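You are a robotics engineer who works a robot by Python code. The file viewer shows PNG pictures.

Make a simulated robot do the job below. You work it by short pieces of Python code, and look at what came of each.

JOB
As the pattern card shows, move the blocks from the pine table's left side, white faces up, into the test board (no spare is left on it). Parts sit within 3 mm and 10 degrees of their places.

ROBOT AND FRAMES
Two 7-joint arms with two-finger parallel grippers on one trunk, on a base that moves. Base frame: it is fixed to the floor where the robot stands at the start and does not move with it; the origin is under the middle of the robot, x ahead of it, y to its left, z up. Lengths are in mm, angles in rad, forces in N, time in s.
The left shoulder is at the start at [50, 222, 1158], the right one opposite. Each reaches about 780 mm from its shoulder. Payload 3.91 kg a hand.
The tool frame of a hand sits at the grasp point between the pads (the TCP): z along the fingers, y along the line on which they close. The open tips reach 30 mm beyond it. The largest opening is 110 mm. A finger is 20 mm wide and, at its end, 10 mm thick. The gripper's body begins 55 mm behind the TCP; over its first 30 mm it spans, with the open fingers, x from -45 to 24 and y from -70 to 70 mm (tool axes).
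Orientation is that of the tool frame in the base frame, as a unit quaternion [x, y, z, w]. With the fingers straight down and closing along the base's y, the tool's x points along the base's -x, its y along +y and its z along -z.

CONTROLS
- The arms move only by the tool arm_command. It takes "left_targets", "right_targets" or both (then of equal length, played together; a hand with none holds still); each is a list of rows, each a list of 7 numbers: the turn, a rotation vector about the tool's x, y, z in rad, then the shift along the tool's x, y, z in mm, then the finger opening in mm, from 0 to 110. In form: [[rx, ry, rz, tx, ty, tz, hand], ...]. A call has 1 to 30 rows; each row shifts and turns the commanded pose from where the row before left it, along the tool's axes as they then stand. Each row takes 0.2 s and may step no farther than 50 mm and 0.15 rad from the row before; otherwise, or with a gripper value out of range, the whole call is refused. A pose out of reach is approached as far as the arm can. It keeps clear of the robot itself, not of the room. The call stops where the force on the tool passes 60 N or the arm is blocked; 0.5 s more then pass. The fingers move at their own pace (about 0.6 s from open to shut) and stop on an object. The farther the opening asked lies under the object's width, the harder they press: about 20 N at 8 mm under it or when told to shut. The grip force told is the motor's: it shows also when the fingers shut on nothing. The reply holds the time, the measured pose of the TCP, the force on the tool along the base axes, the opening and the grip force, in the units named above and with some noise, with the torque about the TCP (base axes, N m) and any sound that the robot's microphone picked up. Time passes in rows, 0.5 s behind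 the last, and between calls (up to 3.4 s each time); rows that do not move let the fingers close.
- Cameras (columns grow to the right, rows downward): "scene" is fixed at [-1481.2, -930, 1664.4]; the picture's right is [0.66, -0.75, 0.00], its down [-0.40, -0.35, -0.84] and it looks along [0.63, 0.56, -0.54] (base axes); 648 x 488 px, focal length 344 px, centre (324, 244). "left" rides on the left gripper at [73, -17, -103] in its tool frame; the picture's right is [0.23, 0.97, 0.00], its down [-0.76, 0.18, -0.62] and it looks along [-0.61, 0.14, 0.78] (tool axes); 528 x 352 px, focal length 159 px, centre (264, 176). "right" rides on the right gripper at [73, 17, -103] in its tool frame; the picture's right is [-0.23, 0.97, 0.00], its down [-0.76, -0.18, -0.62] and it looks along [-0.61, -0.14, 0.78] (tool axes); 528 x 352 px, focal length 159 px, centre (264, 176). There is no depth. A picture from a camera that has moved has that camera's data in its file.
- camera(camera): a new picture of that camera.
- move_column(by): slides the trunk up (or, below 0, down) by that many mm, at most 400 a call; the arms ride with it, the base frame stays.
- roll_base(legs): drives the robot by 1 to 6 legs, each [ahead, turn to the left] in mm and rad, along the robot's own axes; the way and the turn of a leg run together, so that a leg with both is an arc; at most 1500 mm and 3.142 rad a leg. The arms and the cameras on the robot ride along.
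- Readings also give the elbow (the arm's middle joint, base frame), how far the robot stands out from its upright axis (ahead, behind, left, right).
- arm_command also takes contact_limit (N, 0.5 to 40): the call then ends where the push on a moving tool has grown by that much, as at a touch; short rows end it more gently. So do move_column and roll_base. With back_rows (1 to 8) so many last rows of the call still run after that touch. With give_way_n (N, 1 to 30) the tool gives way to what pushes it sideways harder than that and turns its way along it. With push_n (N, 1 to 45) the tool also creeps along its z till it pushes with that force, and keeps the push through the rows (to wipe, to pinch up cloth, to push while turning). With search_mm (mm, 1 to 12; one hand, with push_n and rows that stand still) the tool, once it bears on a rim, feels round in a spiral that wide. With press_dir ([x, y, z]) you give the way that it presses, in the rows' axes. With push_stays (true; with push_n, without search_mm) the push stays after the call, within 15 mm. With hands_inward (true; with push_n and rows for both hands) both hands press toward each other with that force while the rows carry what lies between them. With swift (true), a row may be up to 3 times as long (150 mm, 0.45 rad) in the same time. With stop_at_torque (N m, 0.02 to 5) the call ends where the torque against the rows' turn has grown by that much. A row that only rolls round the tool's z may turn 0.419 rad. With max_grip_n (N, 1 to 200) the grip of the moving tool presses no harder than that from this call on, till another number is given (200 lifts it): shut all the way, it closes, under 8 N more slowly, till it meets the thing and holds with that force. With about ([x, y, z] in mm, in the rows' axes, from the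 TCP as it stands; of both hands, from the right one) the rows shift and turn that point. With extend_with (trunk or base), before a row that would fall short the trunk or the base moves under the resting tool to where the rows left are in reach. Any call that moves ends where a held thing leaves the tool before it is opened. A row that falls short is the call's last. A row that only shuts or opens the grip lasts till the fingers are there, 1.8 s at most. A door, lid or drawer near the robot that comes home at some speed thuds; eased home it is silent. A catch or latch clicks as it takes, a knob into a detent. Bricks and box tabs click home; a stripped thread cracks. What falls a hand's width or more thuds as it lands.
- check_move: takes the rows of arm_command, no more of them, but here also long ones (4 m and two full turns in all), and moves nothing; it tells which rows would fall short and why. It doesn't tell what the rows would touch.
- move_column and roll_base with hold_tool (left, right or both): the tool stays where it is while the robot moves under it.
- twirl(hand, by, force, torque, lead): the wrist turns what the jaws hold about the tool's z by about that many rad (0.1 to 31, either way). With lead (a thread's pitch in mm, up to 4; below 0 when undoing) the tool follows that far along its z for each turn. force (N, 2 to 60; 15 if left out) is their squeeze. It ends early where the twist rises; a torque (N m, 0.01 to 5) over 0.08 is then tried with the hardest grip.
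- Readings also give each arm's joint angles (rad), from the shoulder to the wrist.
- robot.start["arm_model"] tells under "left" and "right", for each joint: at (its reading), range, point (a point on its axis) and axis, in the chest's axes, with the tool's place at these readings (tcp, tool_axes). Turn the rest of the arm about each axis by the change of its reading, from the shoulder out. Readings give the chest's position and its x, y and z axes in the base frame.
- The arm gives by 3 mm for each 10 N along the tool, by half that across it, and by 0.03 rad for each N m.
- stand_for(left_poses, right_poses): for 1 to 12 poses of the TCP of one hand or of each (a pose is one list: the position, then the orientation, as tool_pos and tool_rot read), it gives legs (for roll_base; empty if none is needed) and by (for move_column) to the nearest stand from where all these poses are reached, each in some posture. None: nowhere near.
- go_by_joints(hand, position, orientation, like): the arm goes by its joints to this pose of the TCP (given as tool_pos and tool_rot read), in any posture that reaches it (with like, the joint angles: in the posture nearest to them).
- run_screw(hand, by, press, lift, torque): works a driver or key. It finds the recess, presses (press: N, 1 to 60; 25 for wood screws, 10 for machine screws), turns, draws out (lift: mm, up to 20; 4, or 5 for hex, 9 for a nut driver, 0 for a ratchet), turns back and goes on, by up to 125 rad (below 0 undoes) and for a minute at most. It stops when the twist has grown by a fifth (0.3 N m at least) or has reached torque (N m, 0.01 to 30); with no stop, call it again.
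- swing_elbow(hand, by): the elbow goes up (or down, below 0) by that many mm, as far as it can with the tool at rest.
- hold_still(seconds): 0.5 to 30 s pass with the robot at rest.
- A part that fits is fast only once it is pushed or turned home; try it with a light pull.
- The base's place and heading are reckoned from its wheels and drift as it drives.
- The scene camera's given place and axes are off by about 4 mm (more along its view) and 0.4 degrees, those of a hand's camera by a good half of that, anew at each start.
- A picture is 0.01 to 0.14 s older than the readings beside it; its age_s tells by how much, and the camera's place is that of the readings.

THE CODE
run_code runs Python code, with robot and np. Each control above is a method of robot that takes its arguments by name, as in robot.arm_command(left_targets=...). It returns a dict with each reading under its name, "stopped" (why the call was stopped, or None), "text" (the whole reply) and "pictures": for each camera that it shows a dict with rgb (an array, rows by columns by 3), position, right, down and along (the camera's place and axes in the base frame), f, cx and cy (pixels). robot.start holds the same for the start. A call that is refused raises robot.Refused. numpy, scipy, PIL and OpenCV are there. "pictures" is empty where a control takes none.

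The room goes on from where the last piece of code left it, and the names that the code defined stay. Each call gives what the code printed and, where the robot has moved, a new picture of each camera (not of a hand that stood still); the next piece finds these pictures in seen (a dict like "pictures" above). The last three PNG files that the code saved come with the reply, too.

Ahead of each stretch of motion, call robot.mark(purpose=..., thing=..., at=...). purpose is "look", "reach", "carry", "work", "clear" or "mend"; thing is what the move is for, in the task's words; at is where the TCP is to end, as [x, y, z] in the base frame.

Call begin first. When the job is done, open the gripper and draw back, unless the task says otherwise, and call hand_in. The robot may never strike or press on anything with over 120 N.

Request:
begin()

```text
The code runs in /workdir/runs/start0.
t: 0.0
left_tool_pos: [401.3, -34.0, 1105.2]
left_tool_rot: [-0.001, 1.0, 0.0, -0.001]
left_wrist_force: [0.9, 0.5, -0.2]
left_ft_torque: [0.01, -0.02, -0.01]
left_width: 110.0
left_finger_force: 0.0
left_joint angles: [1.888, 0.14, -1.504, 1.499, 1.88, -1.7, 1.391]
left_elbow: [335.4, 242.8, 1253.3]
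right_tool_pos: [290.3, -364.3, 1085.6]
right_tool_rot: [0.0, 1.0, 0.0, 0.001]
right_wrist_force: [-0.3, 0.1, -0.4]
right_ft_torque: [-0.03, -0.01, -0.02]
right_width: 110.0
right_finger_force: 0.0
right_joint angles: [0.318, 1.738, 0.044, 2.196, -1.223, 1.766, -2.506]
right_elbow: [51.1, -519.7, 1212.6]
trunk travel left (down, up): [-400.0, 82.0]
robot x, y, heading: [0.8, -0.2, -0.001]
stands out: [447.0, 293.0, 299.0, 583.0]
chest position: [0.3, -0.9, 1158.0]
chest axes: [[1.0, 0.0, 0.0], [0.0, 1.0, 0.0], [0.0, 0.0, 1.0]]
at 0 s; pictures: scene, right, left
```

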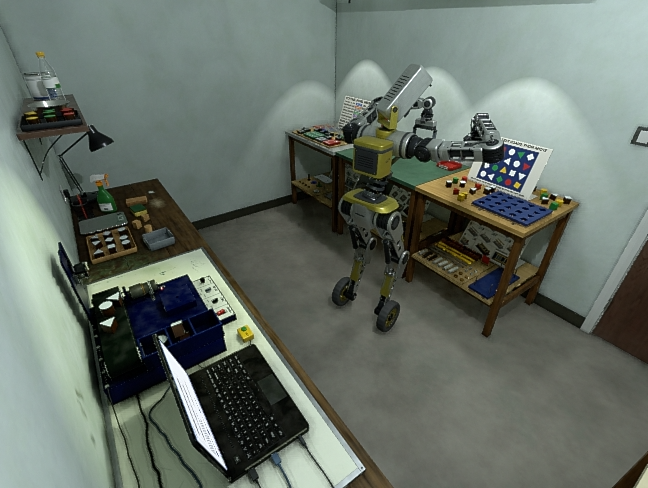

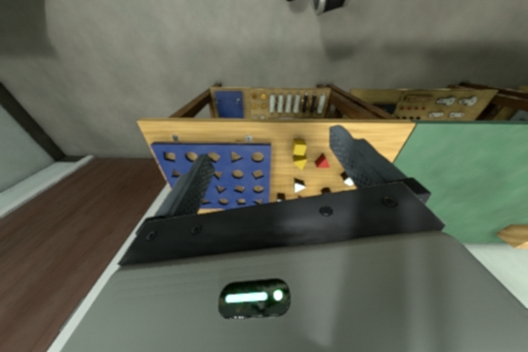

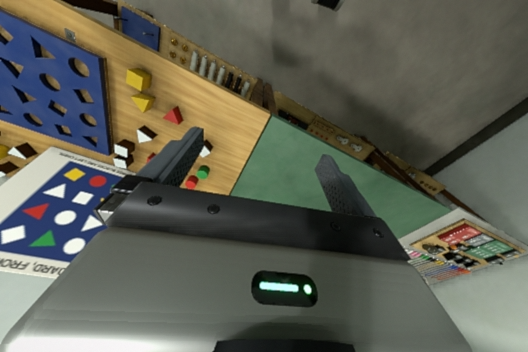

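```python
from PIL import Image
import cv2, os
print(robot.start.keys())
P=robot.start['pictures']
for k,v in P.items():
    print(k,{a:(b if a!='rgb' else b.shape) for a,b in v.items()})
def up(rgb,box,s,name):
    x0,y0,x1,y1=box
    im=Image.fromarray(rgb[y0:y1,x0:x1].astype(np.uint8)).resize(((x1-x0)*s,(y1-y0)*s),Image.BICUBIC)
    im.save(name)
up(P['scene']['rgb'],(400,110,600,260),6,'a.png')
up(P['left']['rgb'],(0,0,280,300),4,'b.png')
up(P['right']['rgb'],(120,90,440,230),4,'c.png')
print(robot.start['arm_model'])
print(os.getcwd(), os.listdir('.'))
```

```text
dict_keys(['stopped', 'text', 't', 'left_tool_pos', 'left_tool_rot', 'left_wrist_force', 'left_ft_torque', 'left_width', 'left_finger_force', 'left_joint angles', 'left_elbow', 'right_tool_pos', 'right_tool_rot', 'right_wrist_force', 'right_ft_torque', 'right_width', 'right_finger_force', 'right_joint angles', 'right_elbow', 'trunk travel left (down, up)', 'robot x, y, heading', 'stands out', 'chest position', 'chest axes', 'pictures', 'arm_model'])
scene {'position': array([-1481.2,  -930. ,  1664.4]), 'right': array([ 0.6589, -0.7522,  0.    ]), 'down': array([-0.4034, -0.3534, -0.844 ]), 'along': array([ 0.6349,  0.5562, -0.5363]), 'f': 343.7, 'cx': 324.0, 'cy': 244.0, 'age_s': 0.051, 'rgb': (488, 648, 3)}
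right {'position': array([ 218.1, -345.1, 1186.8]), 'right': array([ 2.265e-01,  9.740e-01, -8.000e-04]), 'down': array([ 0.7615, -0.1765,  0.6236]), 'along': array([ 0.6073, -0.1419, -0.7817]), 'f': 159.2, 'cx': 264.0, 'cy': 176.0, 'age_s': 0.043, 'rgb': (352, 528, 3)}
left {'position': array([ 330. ,  -49. , 1207.8]), 'right': array([-0.2289,  0.9735,  0.    ]), 'down': array([0.7609, 0.1789, 0.6237]), 'along': array([ 0.6072,  0.1427, -0.7817]), 'f': 159.2, 'cx': 264.0, 'cy': 176.0, 'age_s': 0.038, 'rgb': (352, 528, 3)}
{'left': {'at': [1.88914, 0.1405, -1.505, 1.49889, 1.87972, -1.69908, 1.39015], 'range': [[-1.15192, 2.96706], [-0.40143, 2.56563], [-2.56563, 2.56563], [0.03491, 2.51327], [-2.86234, 2.86234], [-2.00713, 2.00713], [-3.00197, 3.00197]], 'point': [[50.0, 157.8, 0.0], [50.0, 222.2, 0.0], [134.0, 234.7, 27.7], [332.1, 244.1, 94.4], [367.2, 158.5, 112.2], [402.3, -32.6, 137.3], [402.3, -32.6, 82.3]], 'axis': [[0.0, -1.0, 0.0], [-0.313, 0.0, 0.9498], [-0.9404, -0.14, -0.3099], [0.3211, -0.0652, -0.9448], [-0.1793, 0.9754, -0.1282], [-0.9835, -0.1808, 0.0], [0.0, 0.0002, 1.0]], 'slides': [False, False, False, False, False, False, False], 'tcp': [402.3, -32.6, -52.7], 'tool_axes': [[-1.0, -0.0012, 0.0], [-0.0012, 1.0, -0.0002], [0.0, -0.0002, -1.0]]}, 'right': {'at': [0.31835, 1.73765, 0.04328, 2.19545, -1.22278, 1.76645, -2.50594], 'range': [[-1.15192, 2.96706], [-0.40143, 2.56563], [-2.56563, 2.56563], [0.03491, 2.51327], [-2.86234, 2.86234], [-2.00713, 2.00713], [-3.00197, 3.00197]], 'point': [[50.0, -157.8, 0.0], [50.0, -222.2, 0.0], [45.4, -310.3, 14.1], [53.2, -515.6, 54.0], [136.1, -477.8, 78.6], [290.6, -363.7, 116.7], [290.6, -363.7, 61.7]], 'axis': [[0.0, -1.0, 0.0], [-0.9497, 0.0, -0.3131], [-0.052, -0.9861, 0.1577], [-0.3496, 0.1659, 0.9221], [0.7892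, 0.5825, 0.1944], [-0.5939, 0.8046, -0.0001], [0.0, -0.0001, -1.0]], 'slides': [False, False, False, False, False, False, False], 'tcp': [290.6, -363.7, -73.3], 'tool_axes': [[-1.0, -0.0001, 0.0], [-0.0001, 1.0, -0.0001], [0.0, -0.0001, -1.0]]}}
/workdir/runs/start0 ['now.json', '.link', '.new', 'a.png', '.mark', 'c.png', '.shown', 'printed.txt', 'pics', 'b.png']
at 0 s; pictures: a.png, b.png, c.png
```

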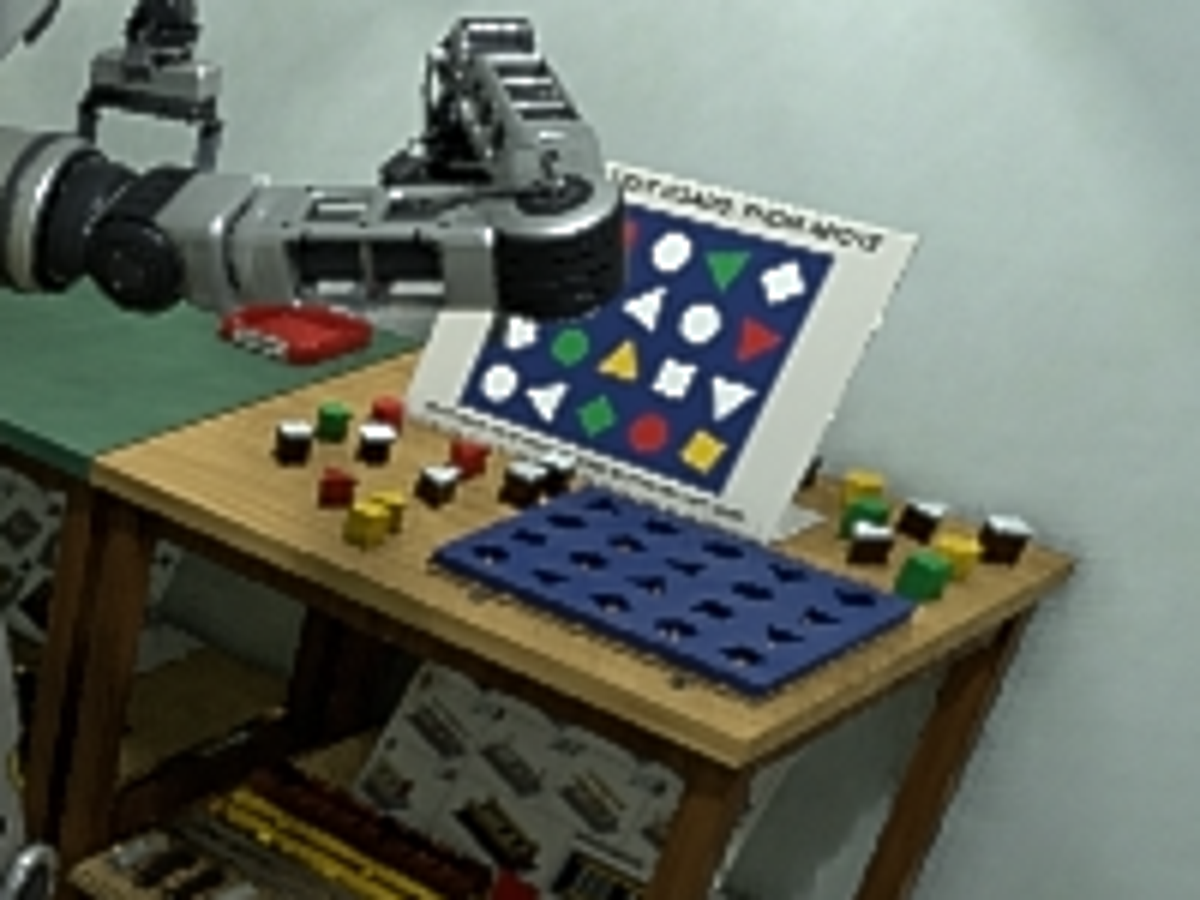

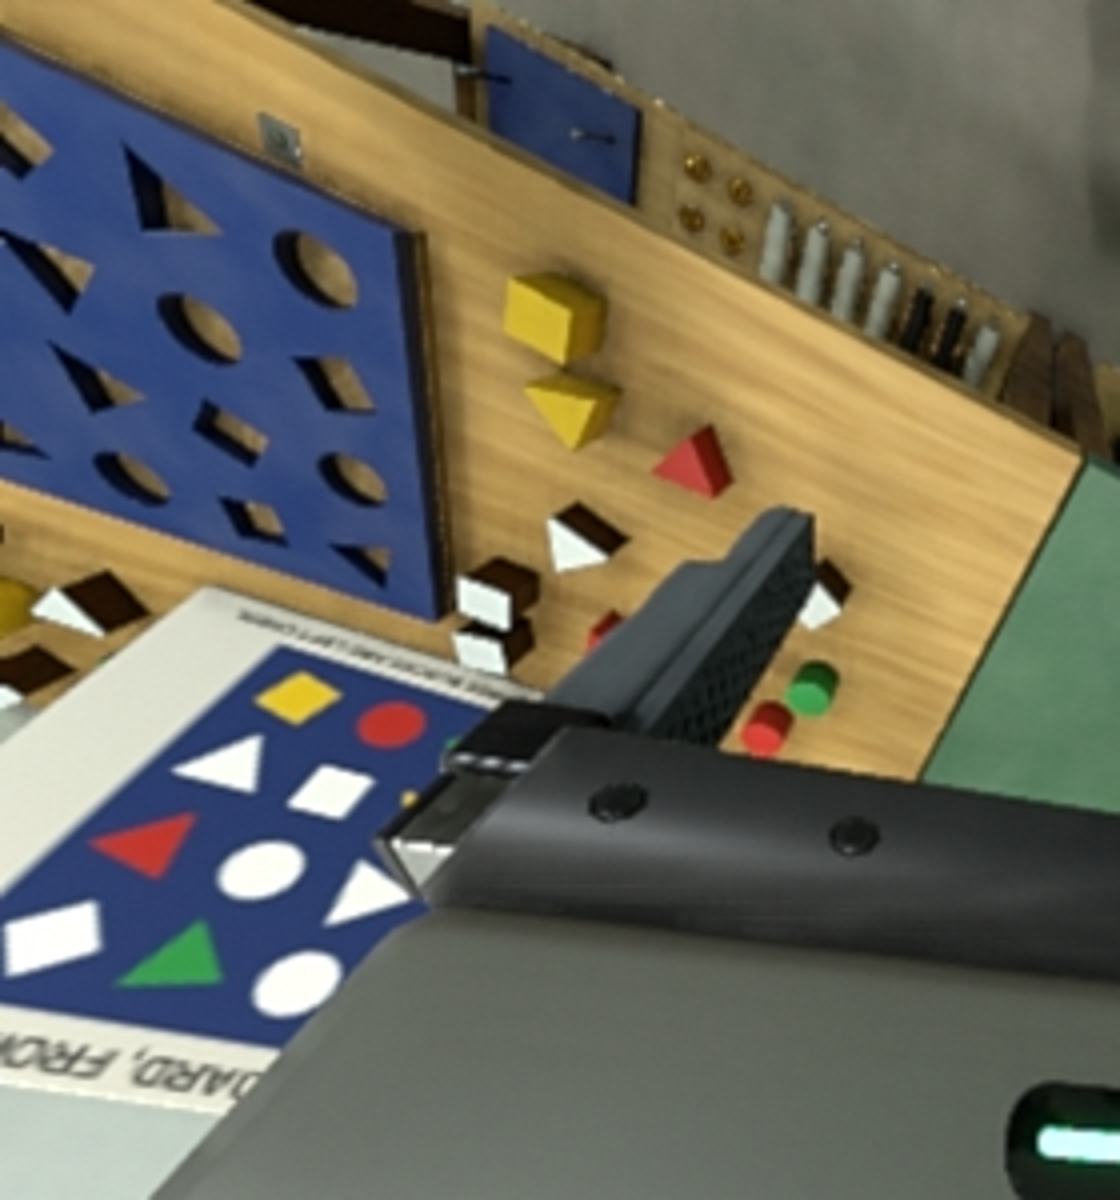

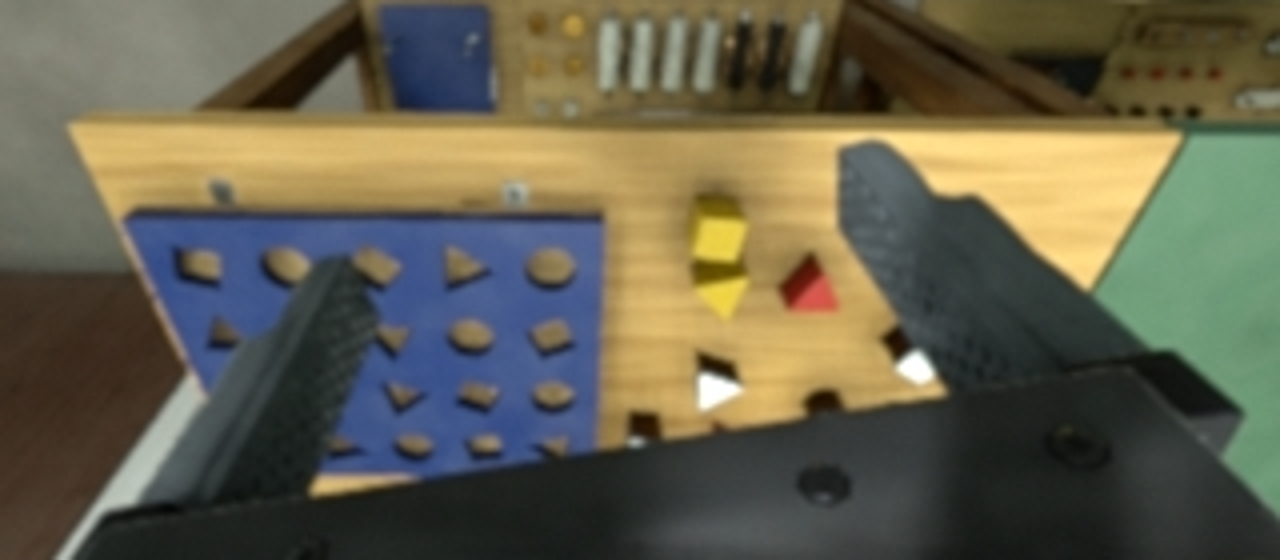

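```python
def avgpic(cam,n=6):
    ims=[];
    for i in range(n):
        r=robot.camera(camera=cam); p=r['pictures'][cam]; ims.append(p['rgb'].astype(float))
    q=dict(p); q['rgb']=np.mean(ims,0); q['all']=ims
    return q
S0=avgpic('scene',8); L0=avgpic('left',6); R0=avgpic('right',6)
for q in (S0,L0,R0): print(q['position'],q['right'],q['down'],q['along'], np.std(q['all'],0).mean())
def ray(p,u,v):
    d=p['along']+p['right']*(u-p['cx'])/p['f']+p['down']*(v-p['cy'])/p['f']
    return d/np.linalg.norm(d)
def atz(p,u,v,z):
    d=ray(p,u,v); return p['position']+d*(z-p['position'][2])/d[2]
def proj(p,X):
    X=np.asarray(X,float); d=X-p['position']
    return np.stack([p['cx']+p['f']*(d@p['right'])/(d@p['along']),p['cy']+p['f']*(d@p['down'])/(d@p['along'])],-1)
def tri(obs):
    A=np.zeros((3,3));b=np.zeros(3)
    for p,u,v in obs:
        d=ray(p,u,v);M=np.eye(3)-np.outer(d,d);A+=M;b+=M@p['position']
    X=np.linalg.solve(A,b)
    return X,[np.round(proj(p,X)-[u,v],1) for p,u,v in obs]
# table corner front-left
print(tri([(S0,400+95/6,110+460/6),(L0,1085/4,457/4),(R0,120+1186/4,90+130/4)]))
print(tri([(S0,400+745/6,110+742/6),(R0,120+68/4,90+122/4)]))
print(tri([(S0,400+437/6,110+553/6),(L0,395/4,232/4),(R0,120+603/4,90+220/4)]))
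up(S0['rgb'],(440,125,590,235),8,'a.png')
```

```text
[-1481.2  -930.   1664.4] [ 0.6589 -0.7522  0.    ] [-0.4034 -0.3534 -0.844 ] [ 0.6349  0.5562 -0.5363] 0.6939087556471861
[ 330.   -49.  1207.8] [-0.2289  0.9735  0.    ] [0.7609 0.1789 0.6237] [ 0.6072  0.1427 -0.7817] 3.979285271716826
[ 218.1 -345.1 1186.8] [ 2.265e-01  9.740e-01 -8.000e-04] [ 0.7615 -0.1765  0.6236] [ 0.6073 -0.1419 -0.7817] 2.363287762142743
(array([450.60977569,  -8.0474121 , 792.3426712 ]), [array([-1.6, -0.1]), array([-2.4, -1.3]), array([-1.4,  2.6])])
(array([ 287.6178755 , -703.31701508,  780.95317941]), [array([-1.7,  0.8]), array([-2.1,  2.4])])
(array([ 423.06914177, -380.35011877,  803.77874809]), [array([-2.5,  0.8]), array([-3.2,  0.2]), array([-2.1,  2.6])])
at 0 s; pictures: a.png
```

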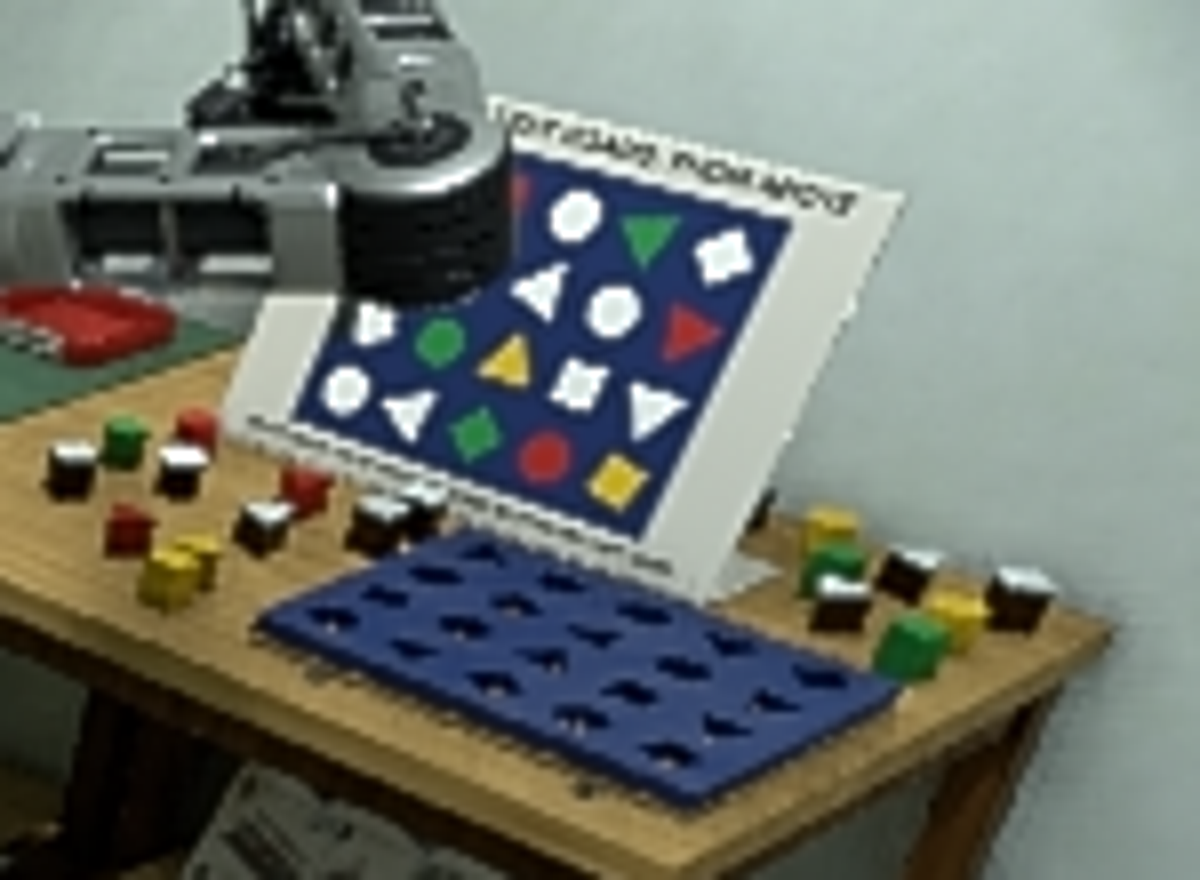

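```python
def ortho(p,z,xr,yr,s=2.0,grid=50):
    # top view: up = +x, left = +y
    xs=np.arange(xr[1],xr[0],-1/s); ys=np.arange(yr[1],yr[0],-1/s)
    X,Y=np.meshgrid(xs,ys,indexing='ij')
    W=np.stack([X,Y,np.full_like(X,z)],-1)
    uv=proj(p,W).astype(np.float32)-0.5
    im=cv2.remap(p['rgb'].astype(np.float32),uv[...,0],uv[...,1],cv2.INTER_CUBIC)
    im=np.clip(im,0,255).astype(np.uint8).copy()
    if grid:
        for x in range(int(np.ceil(xr[0]/grid))*grid,int(xr[1]),grid):
            r=int((xr[1]-x)*s); cv2.line(im,(0,r),(12,r),(255,0,255),1); cv2.putText(im,str(x),(14,r+4),0,0.4,(255,0,255),1)
        for y in range(int(np.ceil(yr[0]/grid))*grid,int(yr[1]),grid):
            c=int((yr[1]-y)*s); cv2.line(im,(c,0),(c,12),(255,0,255),1); cv2.putText(im,str(y),(c-15,24),0,0.4,(255,0,255),1)
    return im
for q,n in ((L0,'a.png'),(R0,'b.png'),(S0,'c.png')):
    Image.fromarray(ortho(q,805,(250,950),(-850,0),1.5)).save(n)
```

```text
at 0 s; pictures: a.png, b.png, c.png
```

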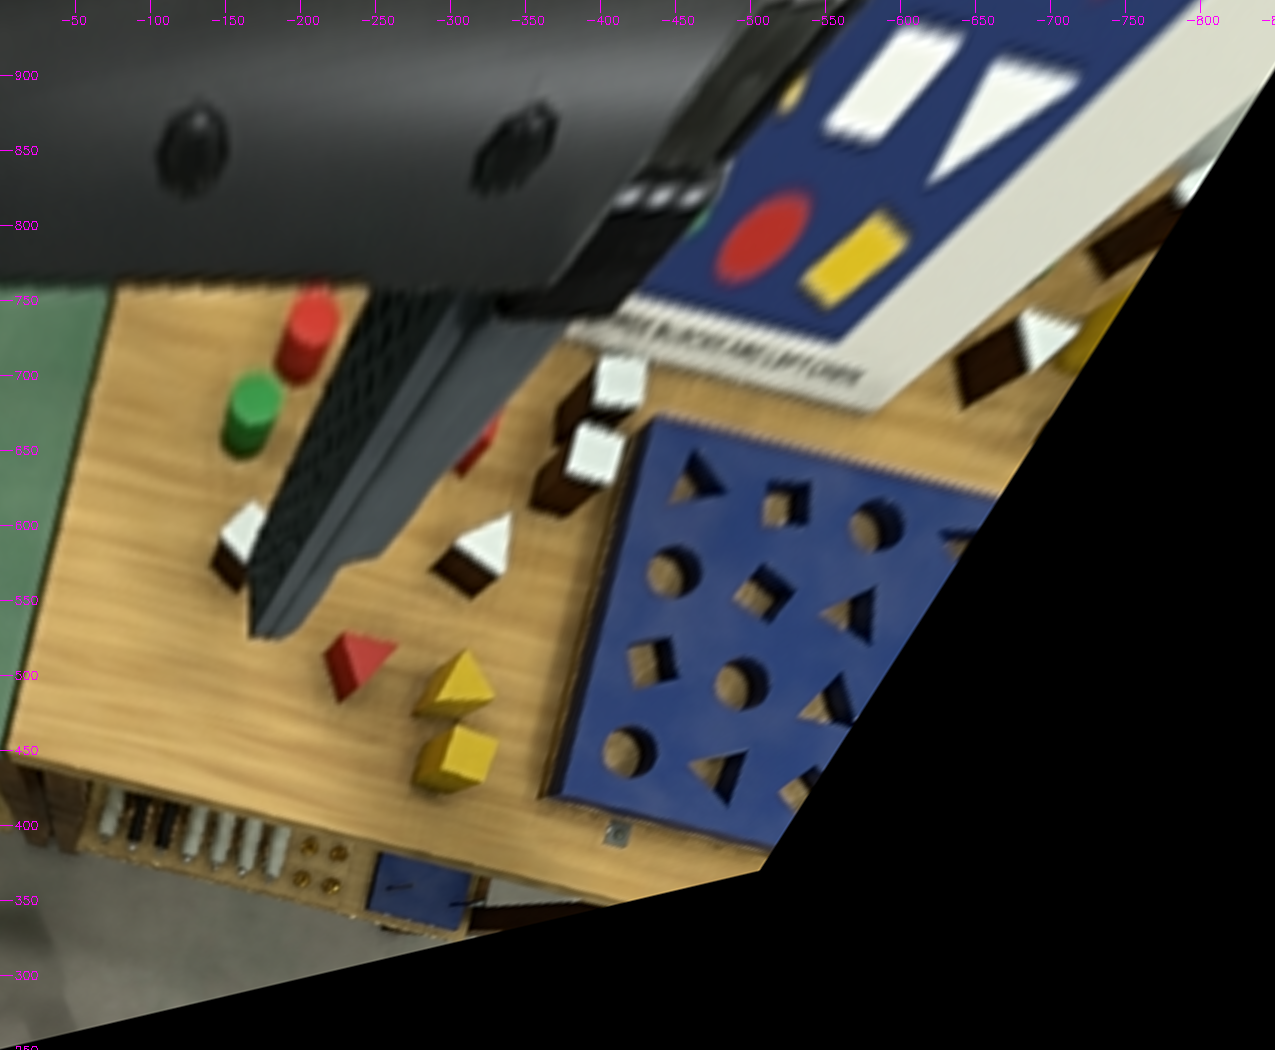

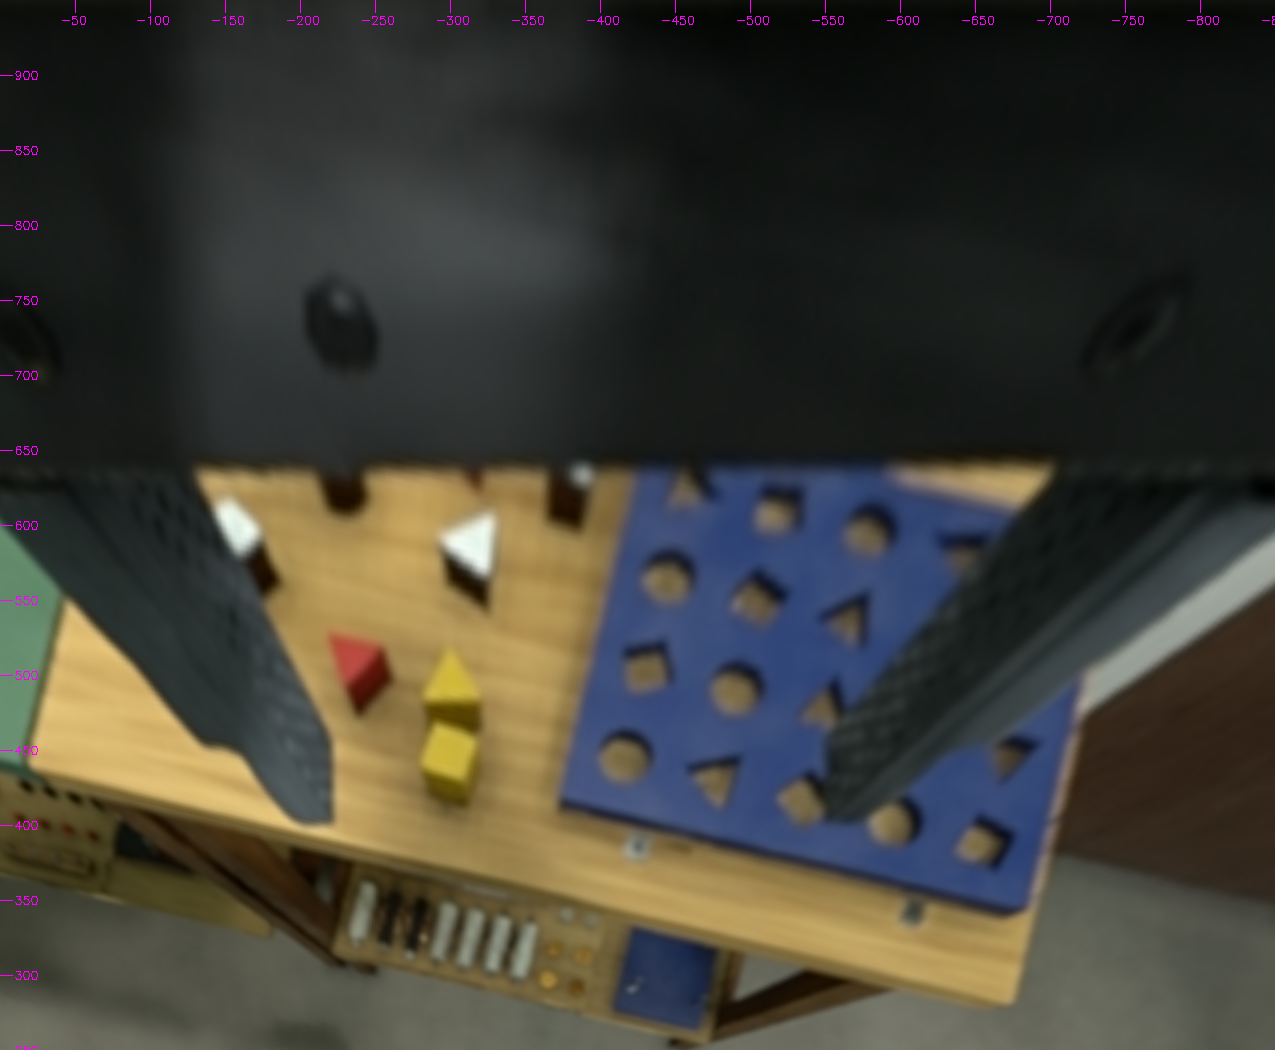

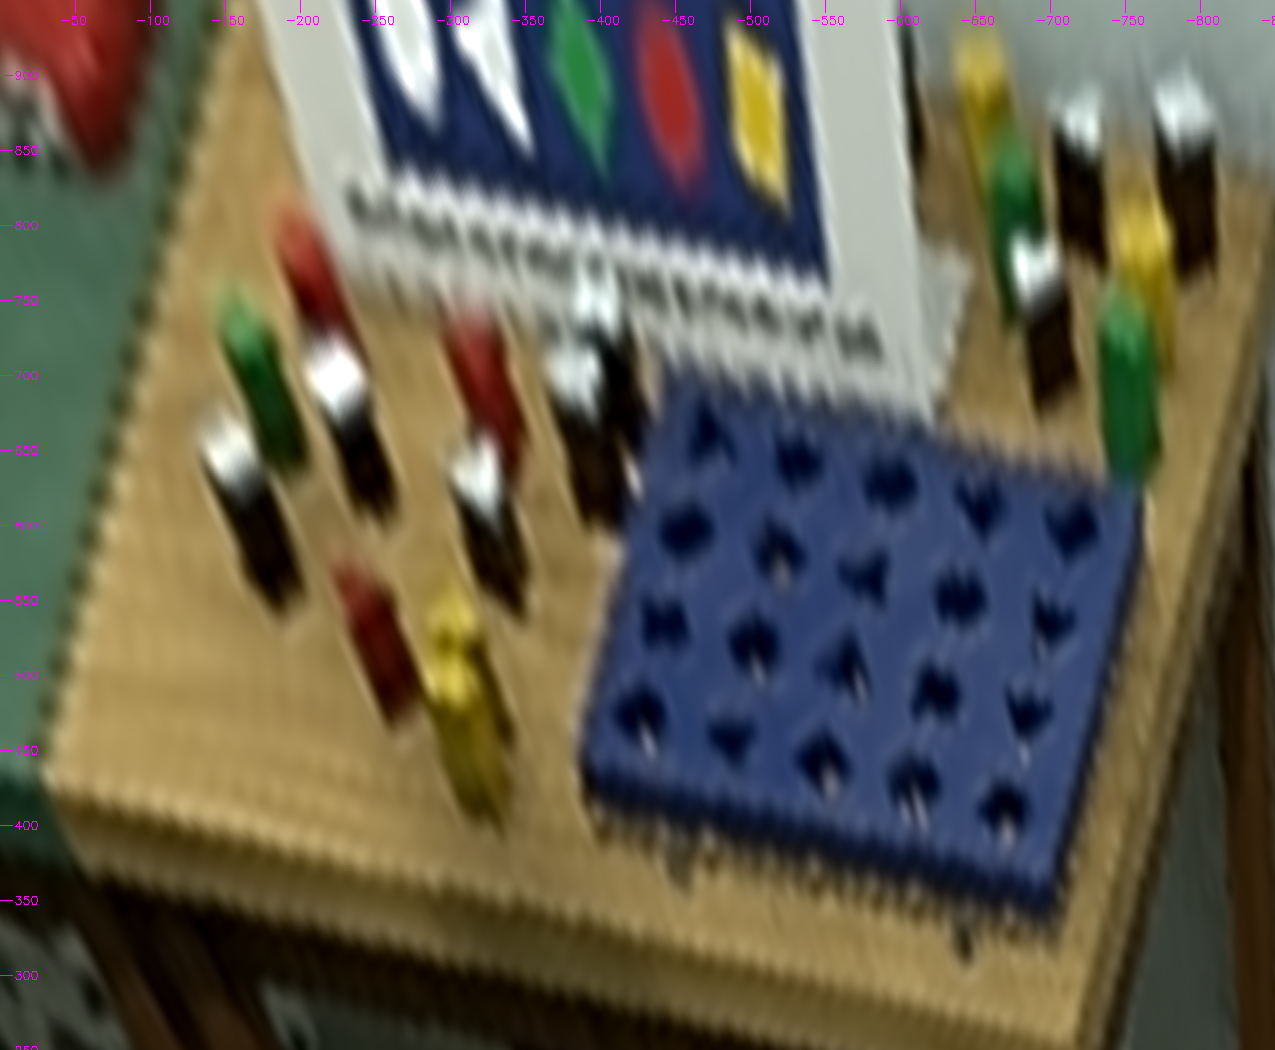

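```python
up(S0['rgb'],(300,50,520,350),4,'a.png')
print('card BR',tri([(S0,440+705/8,125+603/8),(L0,205/4,590/4)]))
O=np.array([447.,-12]); U=np.array([-0.228,-0.974]); V=np.array([0.974,-0.228])
def uv(X): return np.round([(X[:2]-O)@U,(X[:2]-O)@V,X[2]],0)
br=tri([(S0,440+705/8,125+603/8),(L0,205/4,590/4)])[0]; print(uv(br))
for z in (1000,1050,1100): print('TR',z,uv(atz(S0,440+905/8,125+193/8,z)),'TL',uv(atz(S0,440+490/8,125+95/8,z)))
print('BL',uv(atz(S0,440+222/8,125+432/8,790)))
print('back right corner',uv(atz(S0,440+1113/8,125+625/8,790)),'front right',uv(atz(S0,400+745/6,110+742/6,790)),'front left',uv(atz(S0,400+95/6,110+460/6,790)))
print('blue TR',tri([(S0,440+793/8,125+222/8),(L0,-15/4,1000/4)]), 'blue BR', tri([(S0,440+640/8,125+540/8),(L0,280/4,645/4)]))
up(L0['rgb'],(0,130,150,290),7,'b.png')
```

```text
card BR (array([ 700.25956974, -615.00144599,  789.60098704]), [array([-0.8,  0.8]), array([-2.2,  1.3])])
[530. 384. 790.]
TR 1000 [ 417.  784. 1000.] TL [  64.  783. 1000.]
TR 1050 [ 486.  600. 1050.] TL [ 160.  599. 1050.]
TR 1100 [ 555.  415. 1100.] TL [ 255.  414. 1100.]
BL [114. 399. 790.]
back right corner [720. 603. 790.] front right [717.  -1. 790.] front left [ -1.  14. 790.]
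blue TR (array([ 828.71660955, -570.60390787, 1032.69733493]), [array([-0.6,  1.1]), array([-3.3,  3.1])]) blue BR (array([ 721.01222474, -556.29167361,  814.47442439]), [array([-1.,  1.]), array([-2.6,  1.8])])
at 0 s; pictures: a.png, b.png
```

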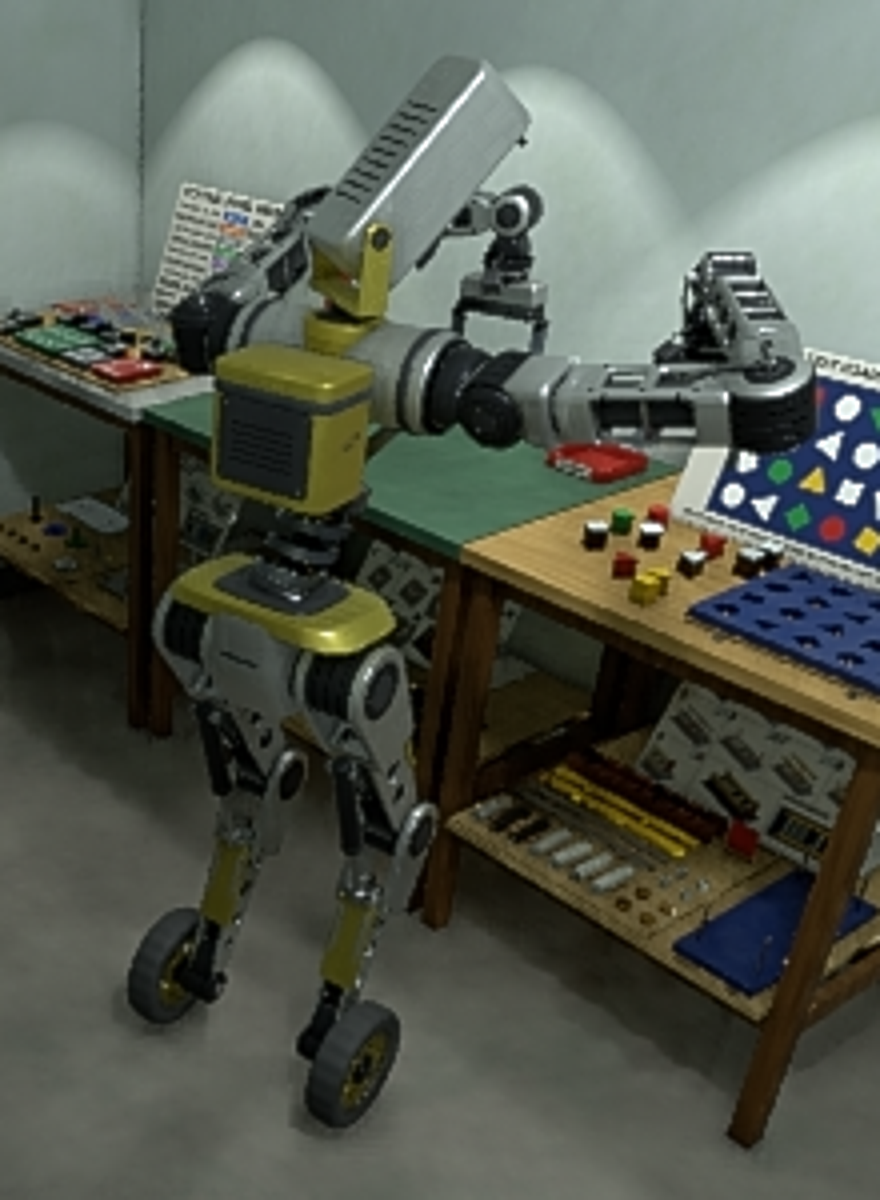

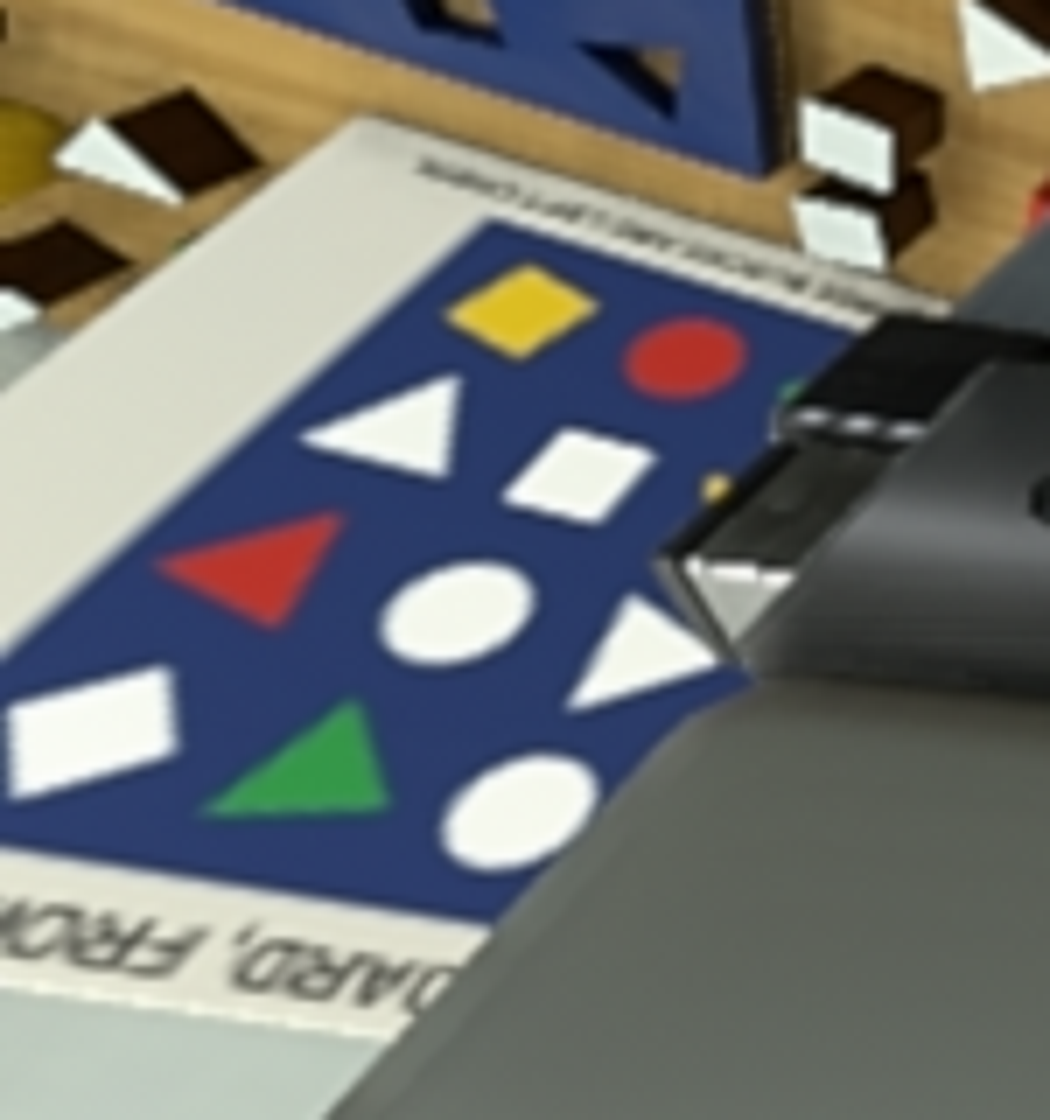

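```python
pts={'green1':(910,628),'white1':(843,587),'yellow1':(957,600),'white2':(912,558),'white3':(1022,578),'green2':(833,555),'yellow2':(830,520),'dark':(762,487),
 'Lwhite tri':(268,513),'Lred tri':(130,513),'Lgreen':(125,425),'Lred':(197,418),'Lw sq':(72,452),'Lw c':(182,457),'Lred2':(306,474),'Lw a':(385,508),'Lw b':(420,492),'Ly':(168,560)}
for k,(a,b) in pts.items():
    X=atz(S0,440+a/8,125+b/8,815); print(k,np.round(X),uv(X))
# robot: knee, hip plate (assume y known)
def aty(p,u,v,y):
    d=ray(p,u,v); return p['position']+d*(y-p['position'][1])/d[1]
for nm,(a,b) in {'kneeR front':(438,825),'kneeR c':(420,830),'hip front':(405,680),'hip c':(378,682),'wheel c':(365,1068),'wheel front':(400,1030),'plate':(397,625)}.items():
    print(nm,[np.round(aty(S0,300+a/4,50+b/4,y)) for y in (-150,-200)])
print('shelf corner',[uv(atz(S0,300+450/4,50+822/4,z)) for z in (200,250,300)])
print('leg foot',uv(atz(S0,300+437/4,50+925/4,0)),uv(atz(S0,300+745/4,50+1143/4,0)))
from scipy.spatial.transform import Rotation as Rot
def Rdown(yaw): # yaw=0: tool x = -base x
    return Rot.from_euler('z',yaw)*Rot.from_quat([0,1,0,0])
def W(u,v,z): p=O+u*U+v*V; return np.array([p[0],p[1],z])
hd=np.arctan2(V[1],V[0]); print(hd)
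def pose(X,yaw): return list(map(float,X))+list(map(float,Rdown(yaw).as_quat()))
r=robot.stand_for(right_poses=[pose(W(670,500,835),hd),pose(W(500,530,835),hd),pose(W(400,90,835),hd),pose(W(650,90,835),hd)])
print(r['text'] if isinstance(r,dict) and 'text' in r else r)
```

```text
green1 [ 702. -745.  815.] [656. 416. 815.]
white1 [ 747. -693.  815.] [594. 447. 815.]
yellow1 [ 776. -760.  815.] [653. 491. 815.]
white2 [ 837. -718.  815.] [599. 541. 815.]
white3 [ 850. -787.  815.] [663. 570. 815.]
green2 [ 804. -673.  815.] [562. 499. 815.]
yellow2 [ 874. -655.  815.] [529. 563. 815.]
dark [ 910. -598.  815.] [466. 585. 815.]
Lwhite tri [ 604. -326.  815.] [270. 225. 815.]
Lred tri [ 534. -246.  815.] [208. 139. 815.]
Lgreen [ 706. -168.  815.] [ 93. 288. 815.]
Lred [ 761. -207.  815.] [118. 350. 815.]
Lw sq [ 622. -160.  815.] [105. 204. 815.]
Lw c [ 670. -231.  815.] [163. 267. 815.]
Lred2 [ 701. -319.  815.] [242. 317. 815.]
Lw a [ 673. -390.  815.] [317. 307. 815.]
Lw b [ 723. -400.  815.] [315. 358. 815.]
Ly [ 469. -304.  815.] [279.  88. 815.]
kneeR front [array([ 235., -150.,  425.]), array([ 125., -200.,  505.])]
kneeR c [array([ 173., -150.,  448.]), array([  67., -200.,  526.])]
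hip front [array([  55., -150.,  760.]), array([ -43., -200.,  818.])]
hip c [array([ -21., -150.,  788.]), array([-115., -200.,  844.])]
wheel c [array([ 103., -150.,   -7.]), array([   1., -200.,  100.])]
wheel front [array([ 216., -150.,    1.]), array([ 107., -200.,  108.])]
plate [array([  11., -150.,  860.]), array([ -84., -200.,  912.])]
shelf corner [array([-20., 122., 200.]), array([ 26.,  61., 250.]), array([ 72.,   0., 300.])]
leg foot [22. 80.  0.] [689.  62.  -0.]
-0.2299458480051362
legs: None
by: None
at 0 s; pictures: scene
```

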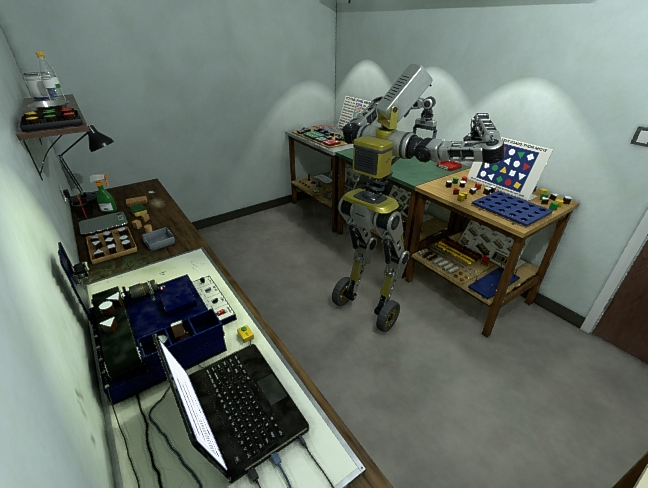

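```python
def stand(**k):
    r=robot.stand_for(**k)
    legs=r.get('legs'); by=r.get('by')
    if legs is None: return None
    x,y,h=0,0,0
    for a,t in legs:
        if abs(t)<1e-6: x+=a*np.cos(h); y+=a*np.sin(h)
        else:
            R=a/t; x+=R*(np.sin(h+t)-np.sin(h)); y-=R*(np.cos(h+t)-np.cos(h)); h+=t
    return legs,by,uv(np.array([x,y,0])),round(np.degrees(h-hd))
for v in (300,400,450,500,550):
    print(v,stand(right_poses=[pose(W(640,v,835),hd)]))
print(stand(right_poses=[pose(W(640,450,835),hd),pose(W(400,90,835),hd),pose(W(650,90,835),hd)]))
print(stand(left_poses=[pose(W(110,330,835),hd),pose(W(400,90,835),hd),pose(W(650,90,835),hd),pose(W(650,290,835),hd)]))
print(stand(right_poses=[pose(W(110,330,835),hd),pose(W(400,90,835),hd),pose(W(650,90,835),hd),pose(W(650,290,835),hd)]))
print(stand(right_poses=[pose(W(500,540,835),hd)]))
print(stand(left_poses=[pose(W(500,540,835),hd)]))
```

```text
300 ([[0.0, -1.25], [237.2, 0.0], [0.0, 1.773]], -100.0, array([ 292., -314.,    0.]), 43)
400 ([[0.0, -1.571], [525.0, 0.0], [0.0, 2.618]], -100.0, array([ 602., -319.,    0.]), 73)
450 ([[0.0, -1.293], [1092.0, 0.0], [0.0, 2.34]], 0.0, array([1045.,   93.,    0.]), 73)
500 ([[0.0, -1.227], [1115.0, 0.0], [0.0, 2.274]], 0.0, array([1027.,  167.,    0.]), 73)
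550 ([[0.0, -1.227], [1115.0, 0.0], [0.0, 2.274]], 0.0, array([1027.,  167.,    0.]), 73)
([[0.0, -1.571], [750.0, 0.0], [0.0, 2.618]], -100.0, array([ 821., -267.,    0.]), 73)
([[0.0, -1.25], [237.2, 0.0], [0.0, -0.321]], 0.0, array([ 292., -314.,    0.]), -77)
([[0.0, -1.25], [237.2, 0.0], [0.0, 1.773]], -100.0, array([ 292., -314.,    0.]), 43)
([[0.0, -1.166], [1142.4, 0.0], [0.0, 2.737]], 0.0, array([1010.,  240.,    0.]), 103)
([[0.0, -1.166], [1142.4, 0.0], [0.0, 1.166]], 0.0, array([1010.,  240.,    0.]), 13)
at 0 s; pictures: scene
```

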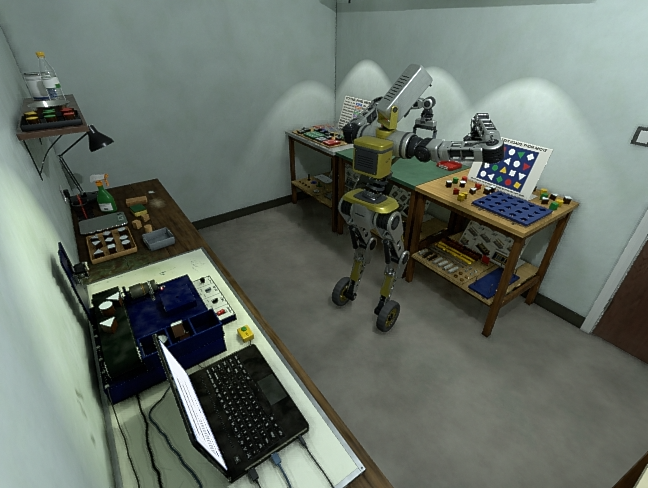

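```python
robot.mark(purpose='reach',thing='blocks on the pine table\'s left side',at=[430,-470,1086])
r=robot.roll_base(legs=[[40,-0.23],[190,0]])
print(r['text'])
```

```text
t: 6.6
left_tool_pos: [536.1, -152.4, 1106.7]
left_tool_rot: [0.113, 0.994, 0.001, 0.0]
left_wrist_force: [0.6, 0.1, -0.5]
left_ft_torque: [0.01, -0.03, -0.02]
left_width: 110.0
left_finger_force: 0.0
left_joint angles: [1.888, 0.14, -1.504, 1.497, 1.88, -1.7, 1.389]
left_elbow: [529.6, 132.6, 1250.5]
right_tool_pos: [351.7, -449.6, 1085.9]
right_tool_rot: [0.113, 0.994, 0.0, 0.0]
right_wrist_force: [-0.8, 0.1, 0.0]
right_ft_torque: [0.0, 0.03, -0.01]
right_width: 110.0
right_finger_force: 0.2
right_joint angles: [0.318, 1.735, 0.044, 2.196, -1.223, 1.768, -2.505]
right_elbow: [87.7, -540.1, 1212.3]
trunk travel left (down, up): [-400.0, 82.0]
robot x, y, heading: [148.2, -29.8, -0.232]
stands out: [448.0, 293.0, 299.0, 583.0]
chest position: [150.9, -30.0, 1159.2]
chest axes: [[0.9743, -0.2254, 0.0], [0.2254, 0.9743, 0.0], [0.0, 0.0, 1.0]]
stops so far: 1
stopped in leg 2: the robot was blocked (the scanner: something stands in the base's way); the commanded pose is now the measured one
at 7 s; pictures: scene, right, left
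```

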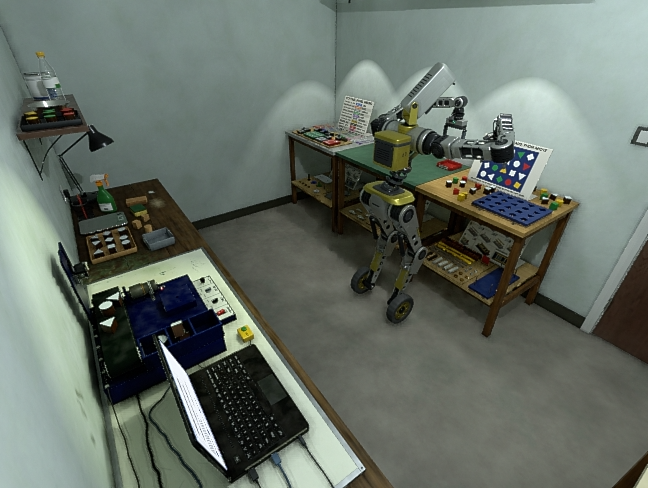

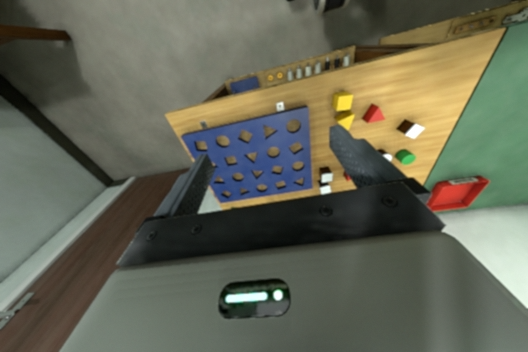

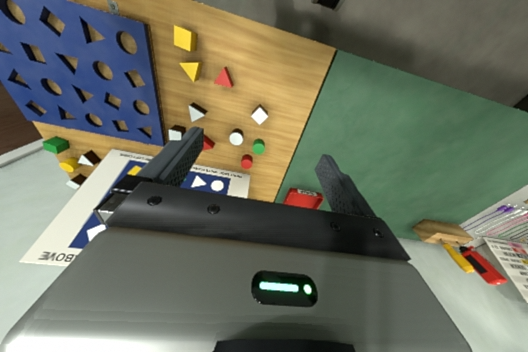

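```python
S1=avgpic('scene',4); L1=avgpic('left',10); R1=avgpic('right',8)
def orthoT(p,z,ur,vr,s=2.0,grid=50):
    vs=np.arange(vr[1],vr[0],-1/s); us=np.arange(ur[0],ur[1],1/s)
    VV,UU=np.meshgrid(vs,us,indexing='ij')
    Wd=np.stack([O[0]+UU*U[0]+VV*V[0],O[1]+UU*U[1]+VV*V[1],np.full_like(UU,z)],-1)
    q=proj(p,Wd).astype(np.float32)-0.5
    im=cv2.remap(p['rgb'].astype(np.float32),q[...,0],q[...,1],cv2.INTER_CUBIC)
    im=np.clip(im,0,255).astype(np.uint8).copy()
    if grid:
        for x in range(int(np.ceil(vr[0]/grid))*grid,int(vr[1]),grid):
            r=int((vr[1]-x)*s); cv2.line(im,(0,r),(12,r),(255,0,255),1); cv2.putText(im,str(x),(14,r+4),0,0.4,(255,0,255),1)
        for y in range(int(np.ceil(ur[0]/grid))*grid,int(ur[1]),grid):
            c=int((y-ur[0])*s); cv2.line(im,(c,0),(c,12),(255,0,255),1); cv2.putText(im,str(y),(c-15,24),0,0.4,(255,0,255),1)
    return im
Image.fromarray(orthoT(L1,805,(0,760),(-20,600),1.8)).save('a.png')
Image.fromarray(orthoT(R1,805,(0,760),(-20,450),1.8)).save('b.png')
up(S1['rgb'],(440,125,590,235),8,'c.png')
```

```text
at 7 s; pictures: a.png, b.png, c.png
```

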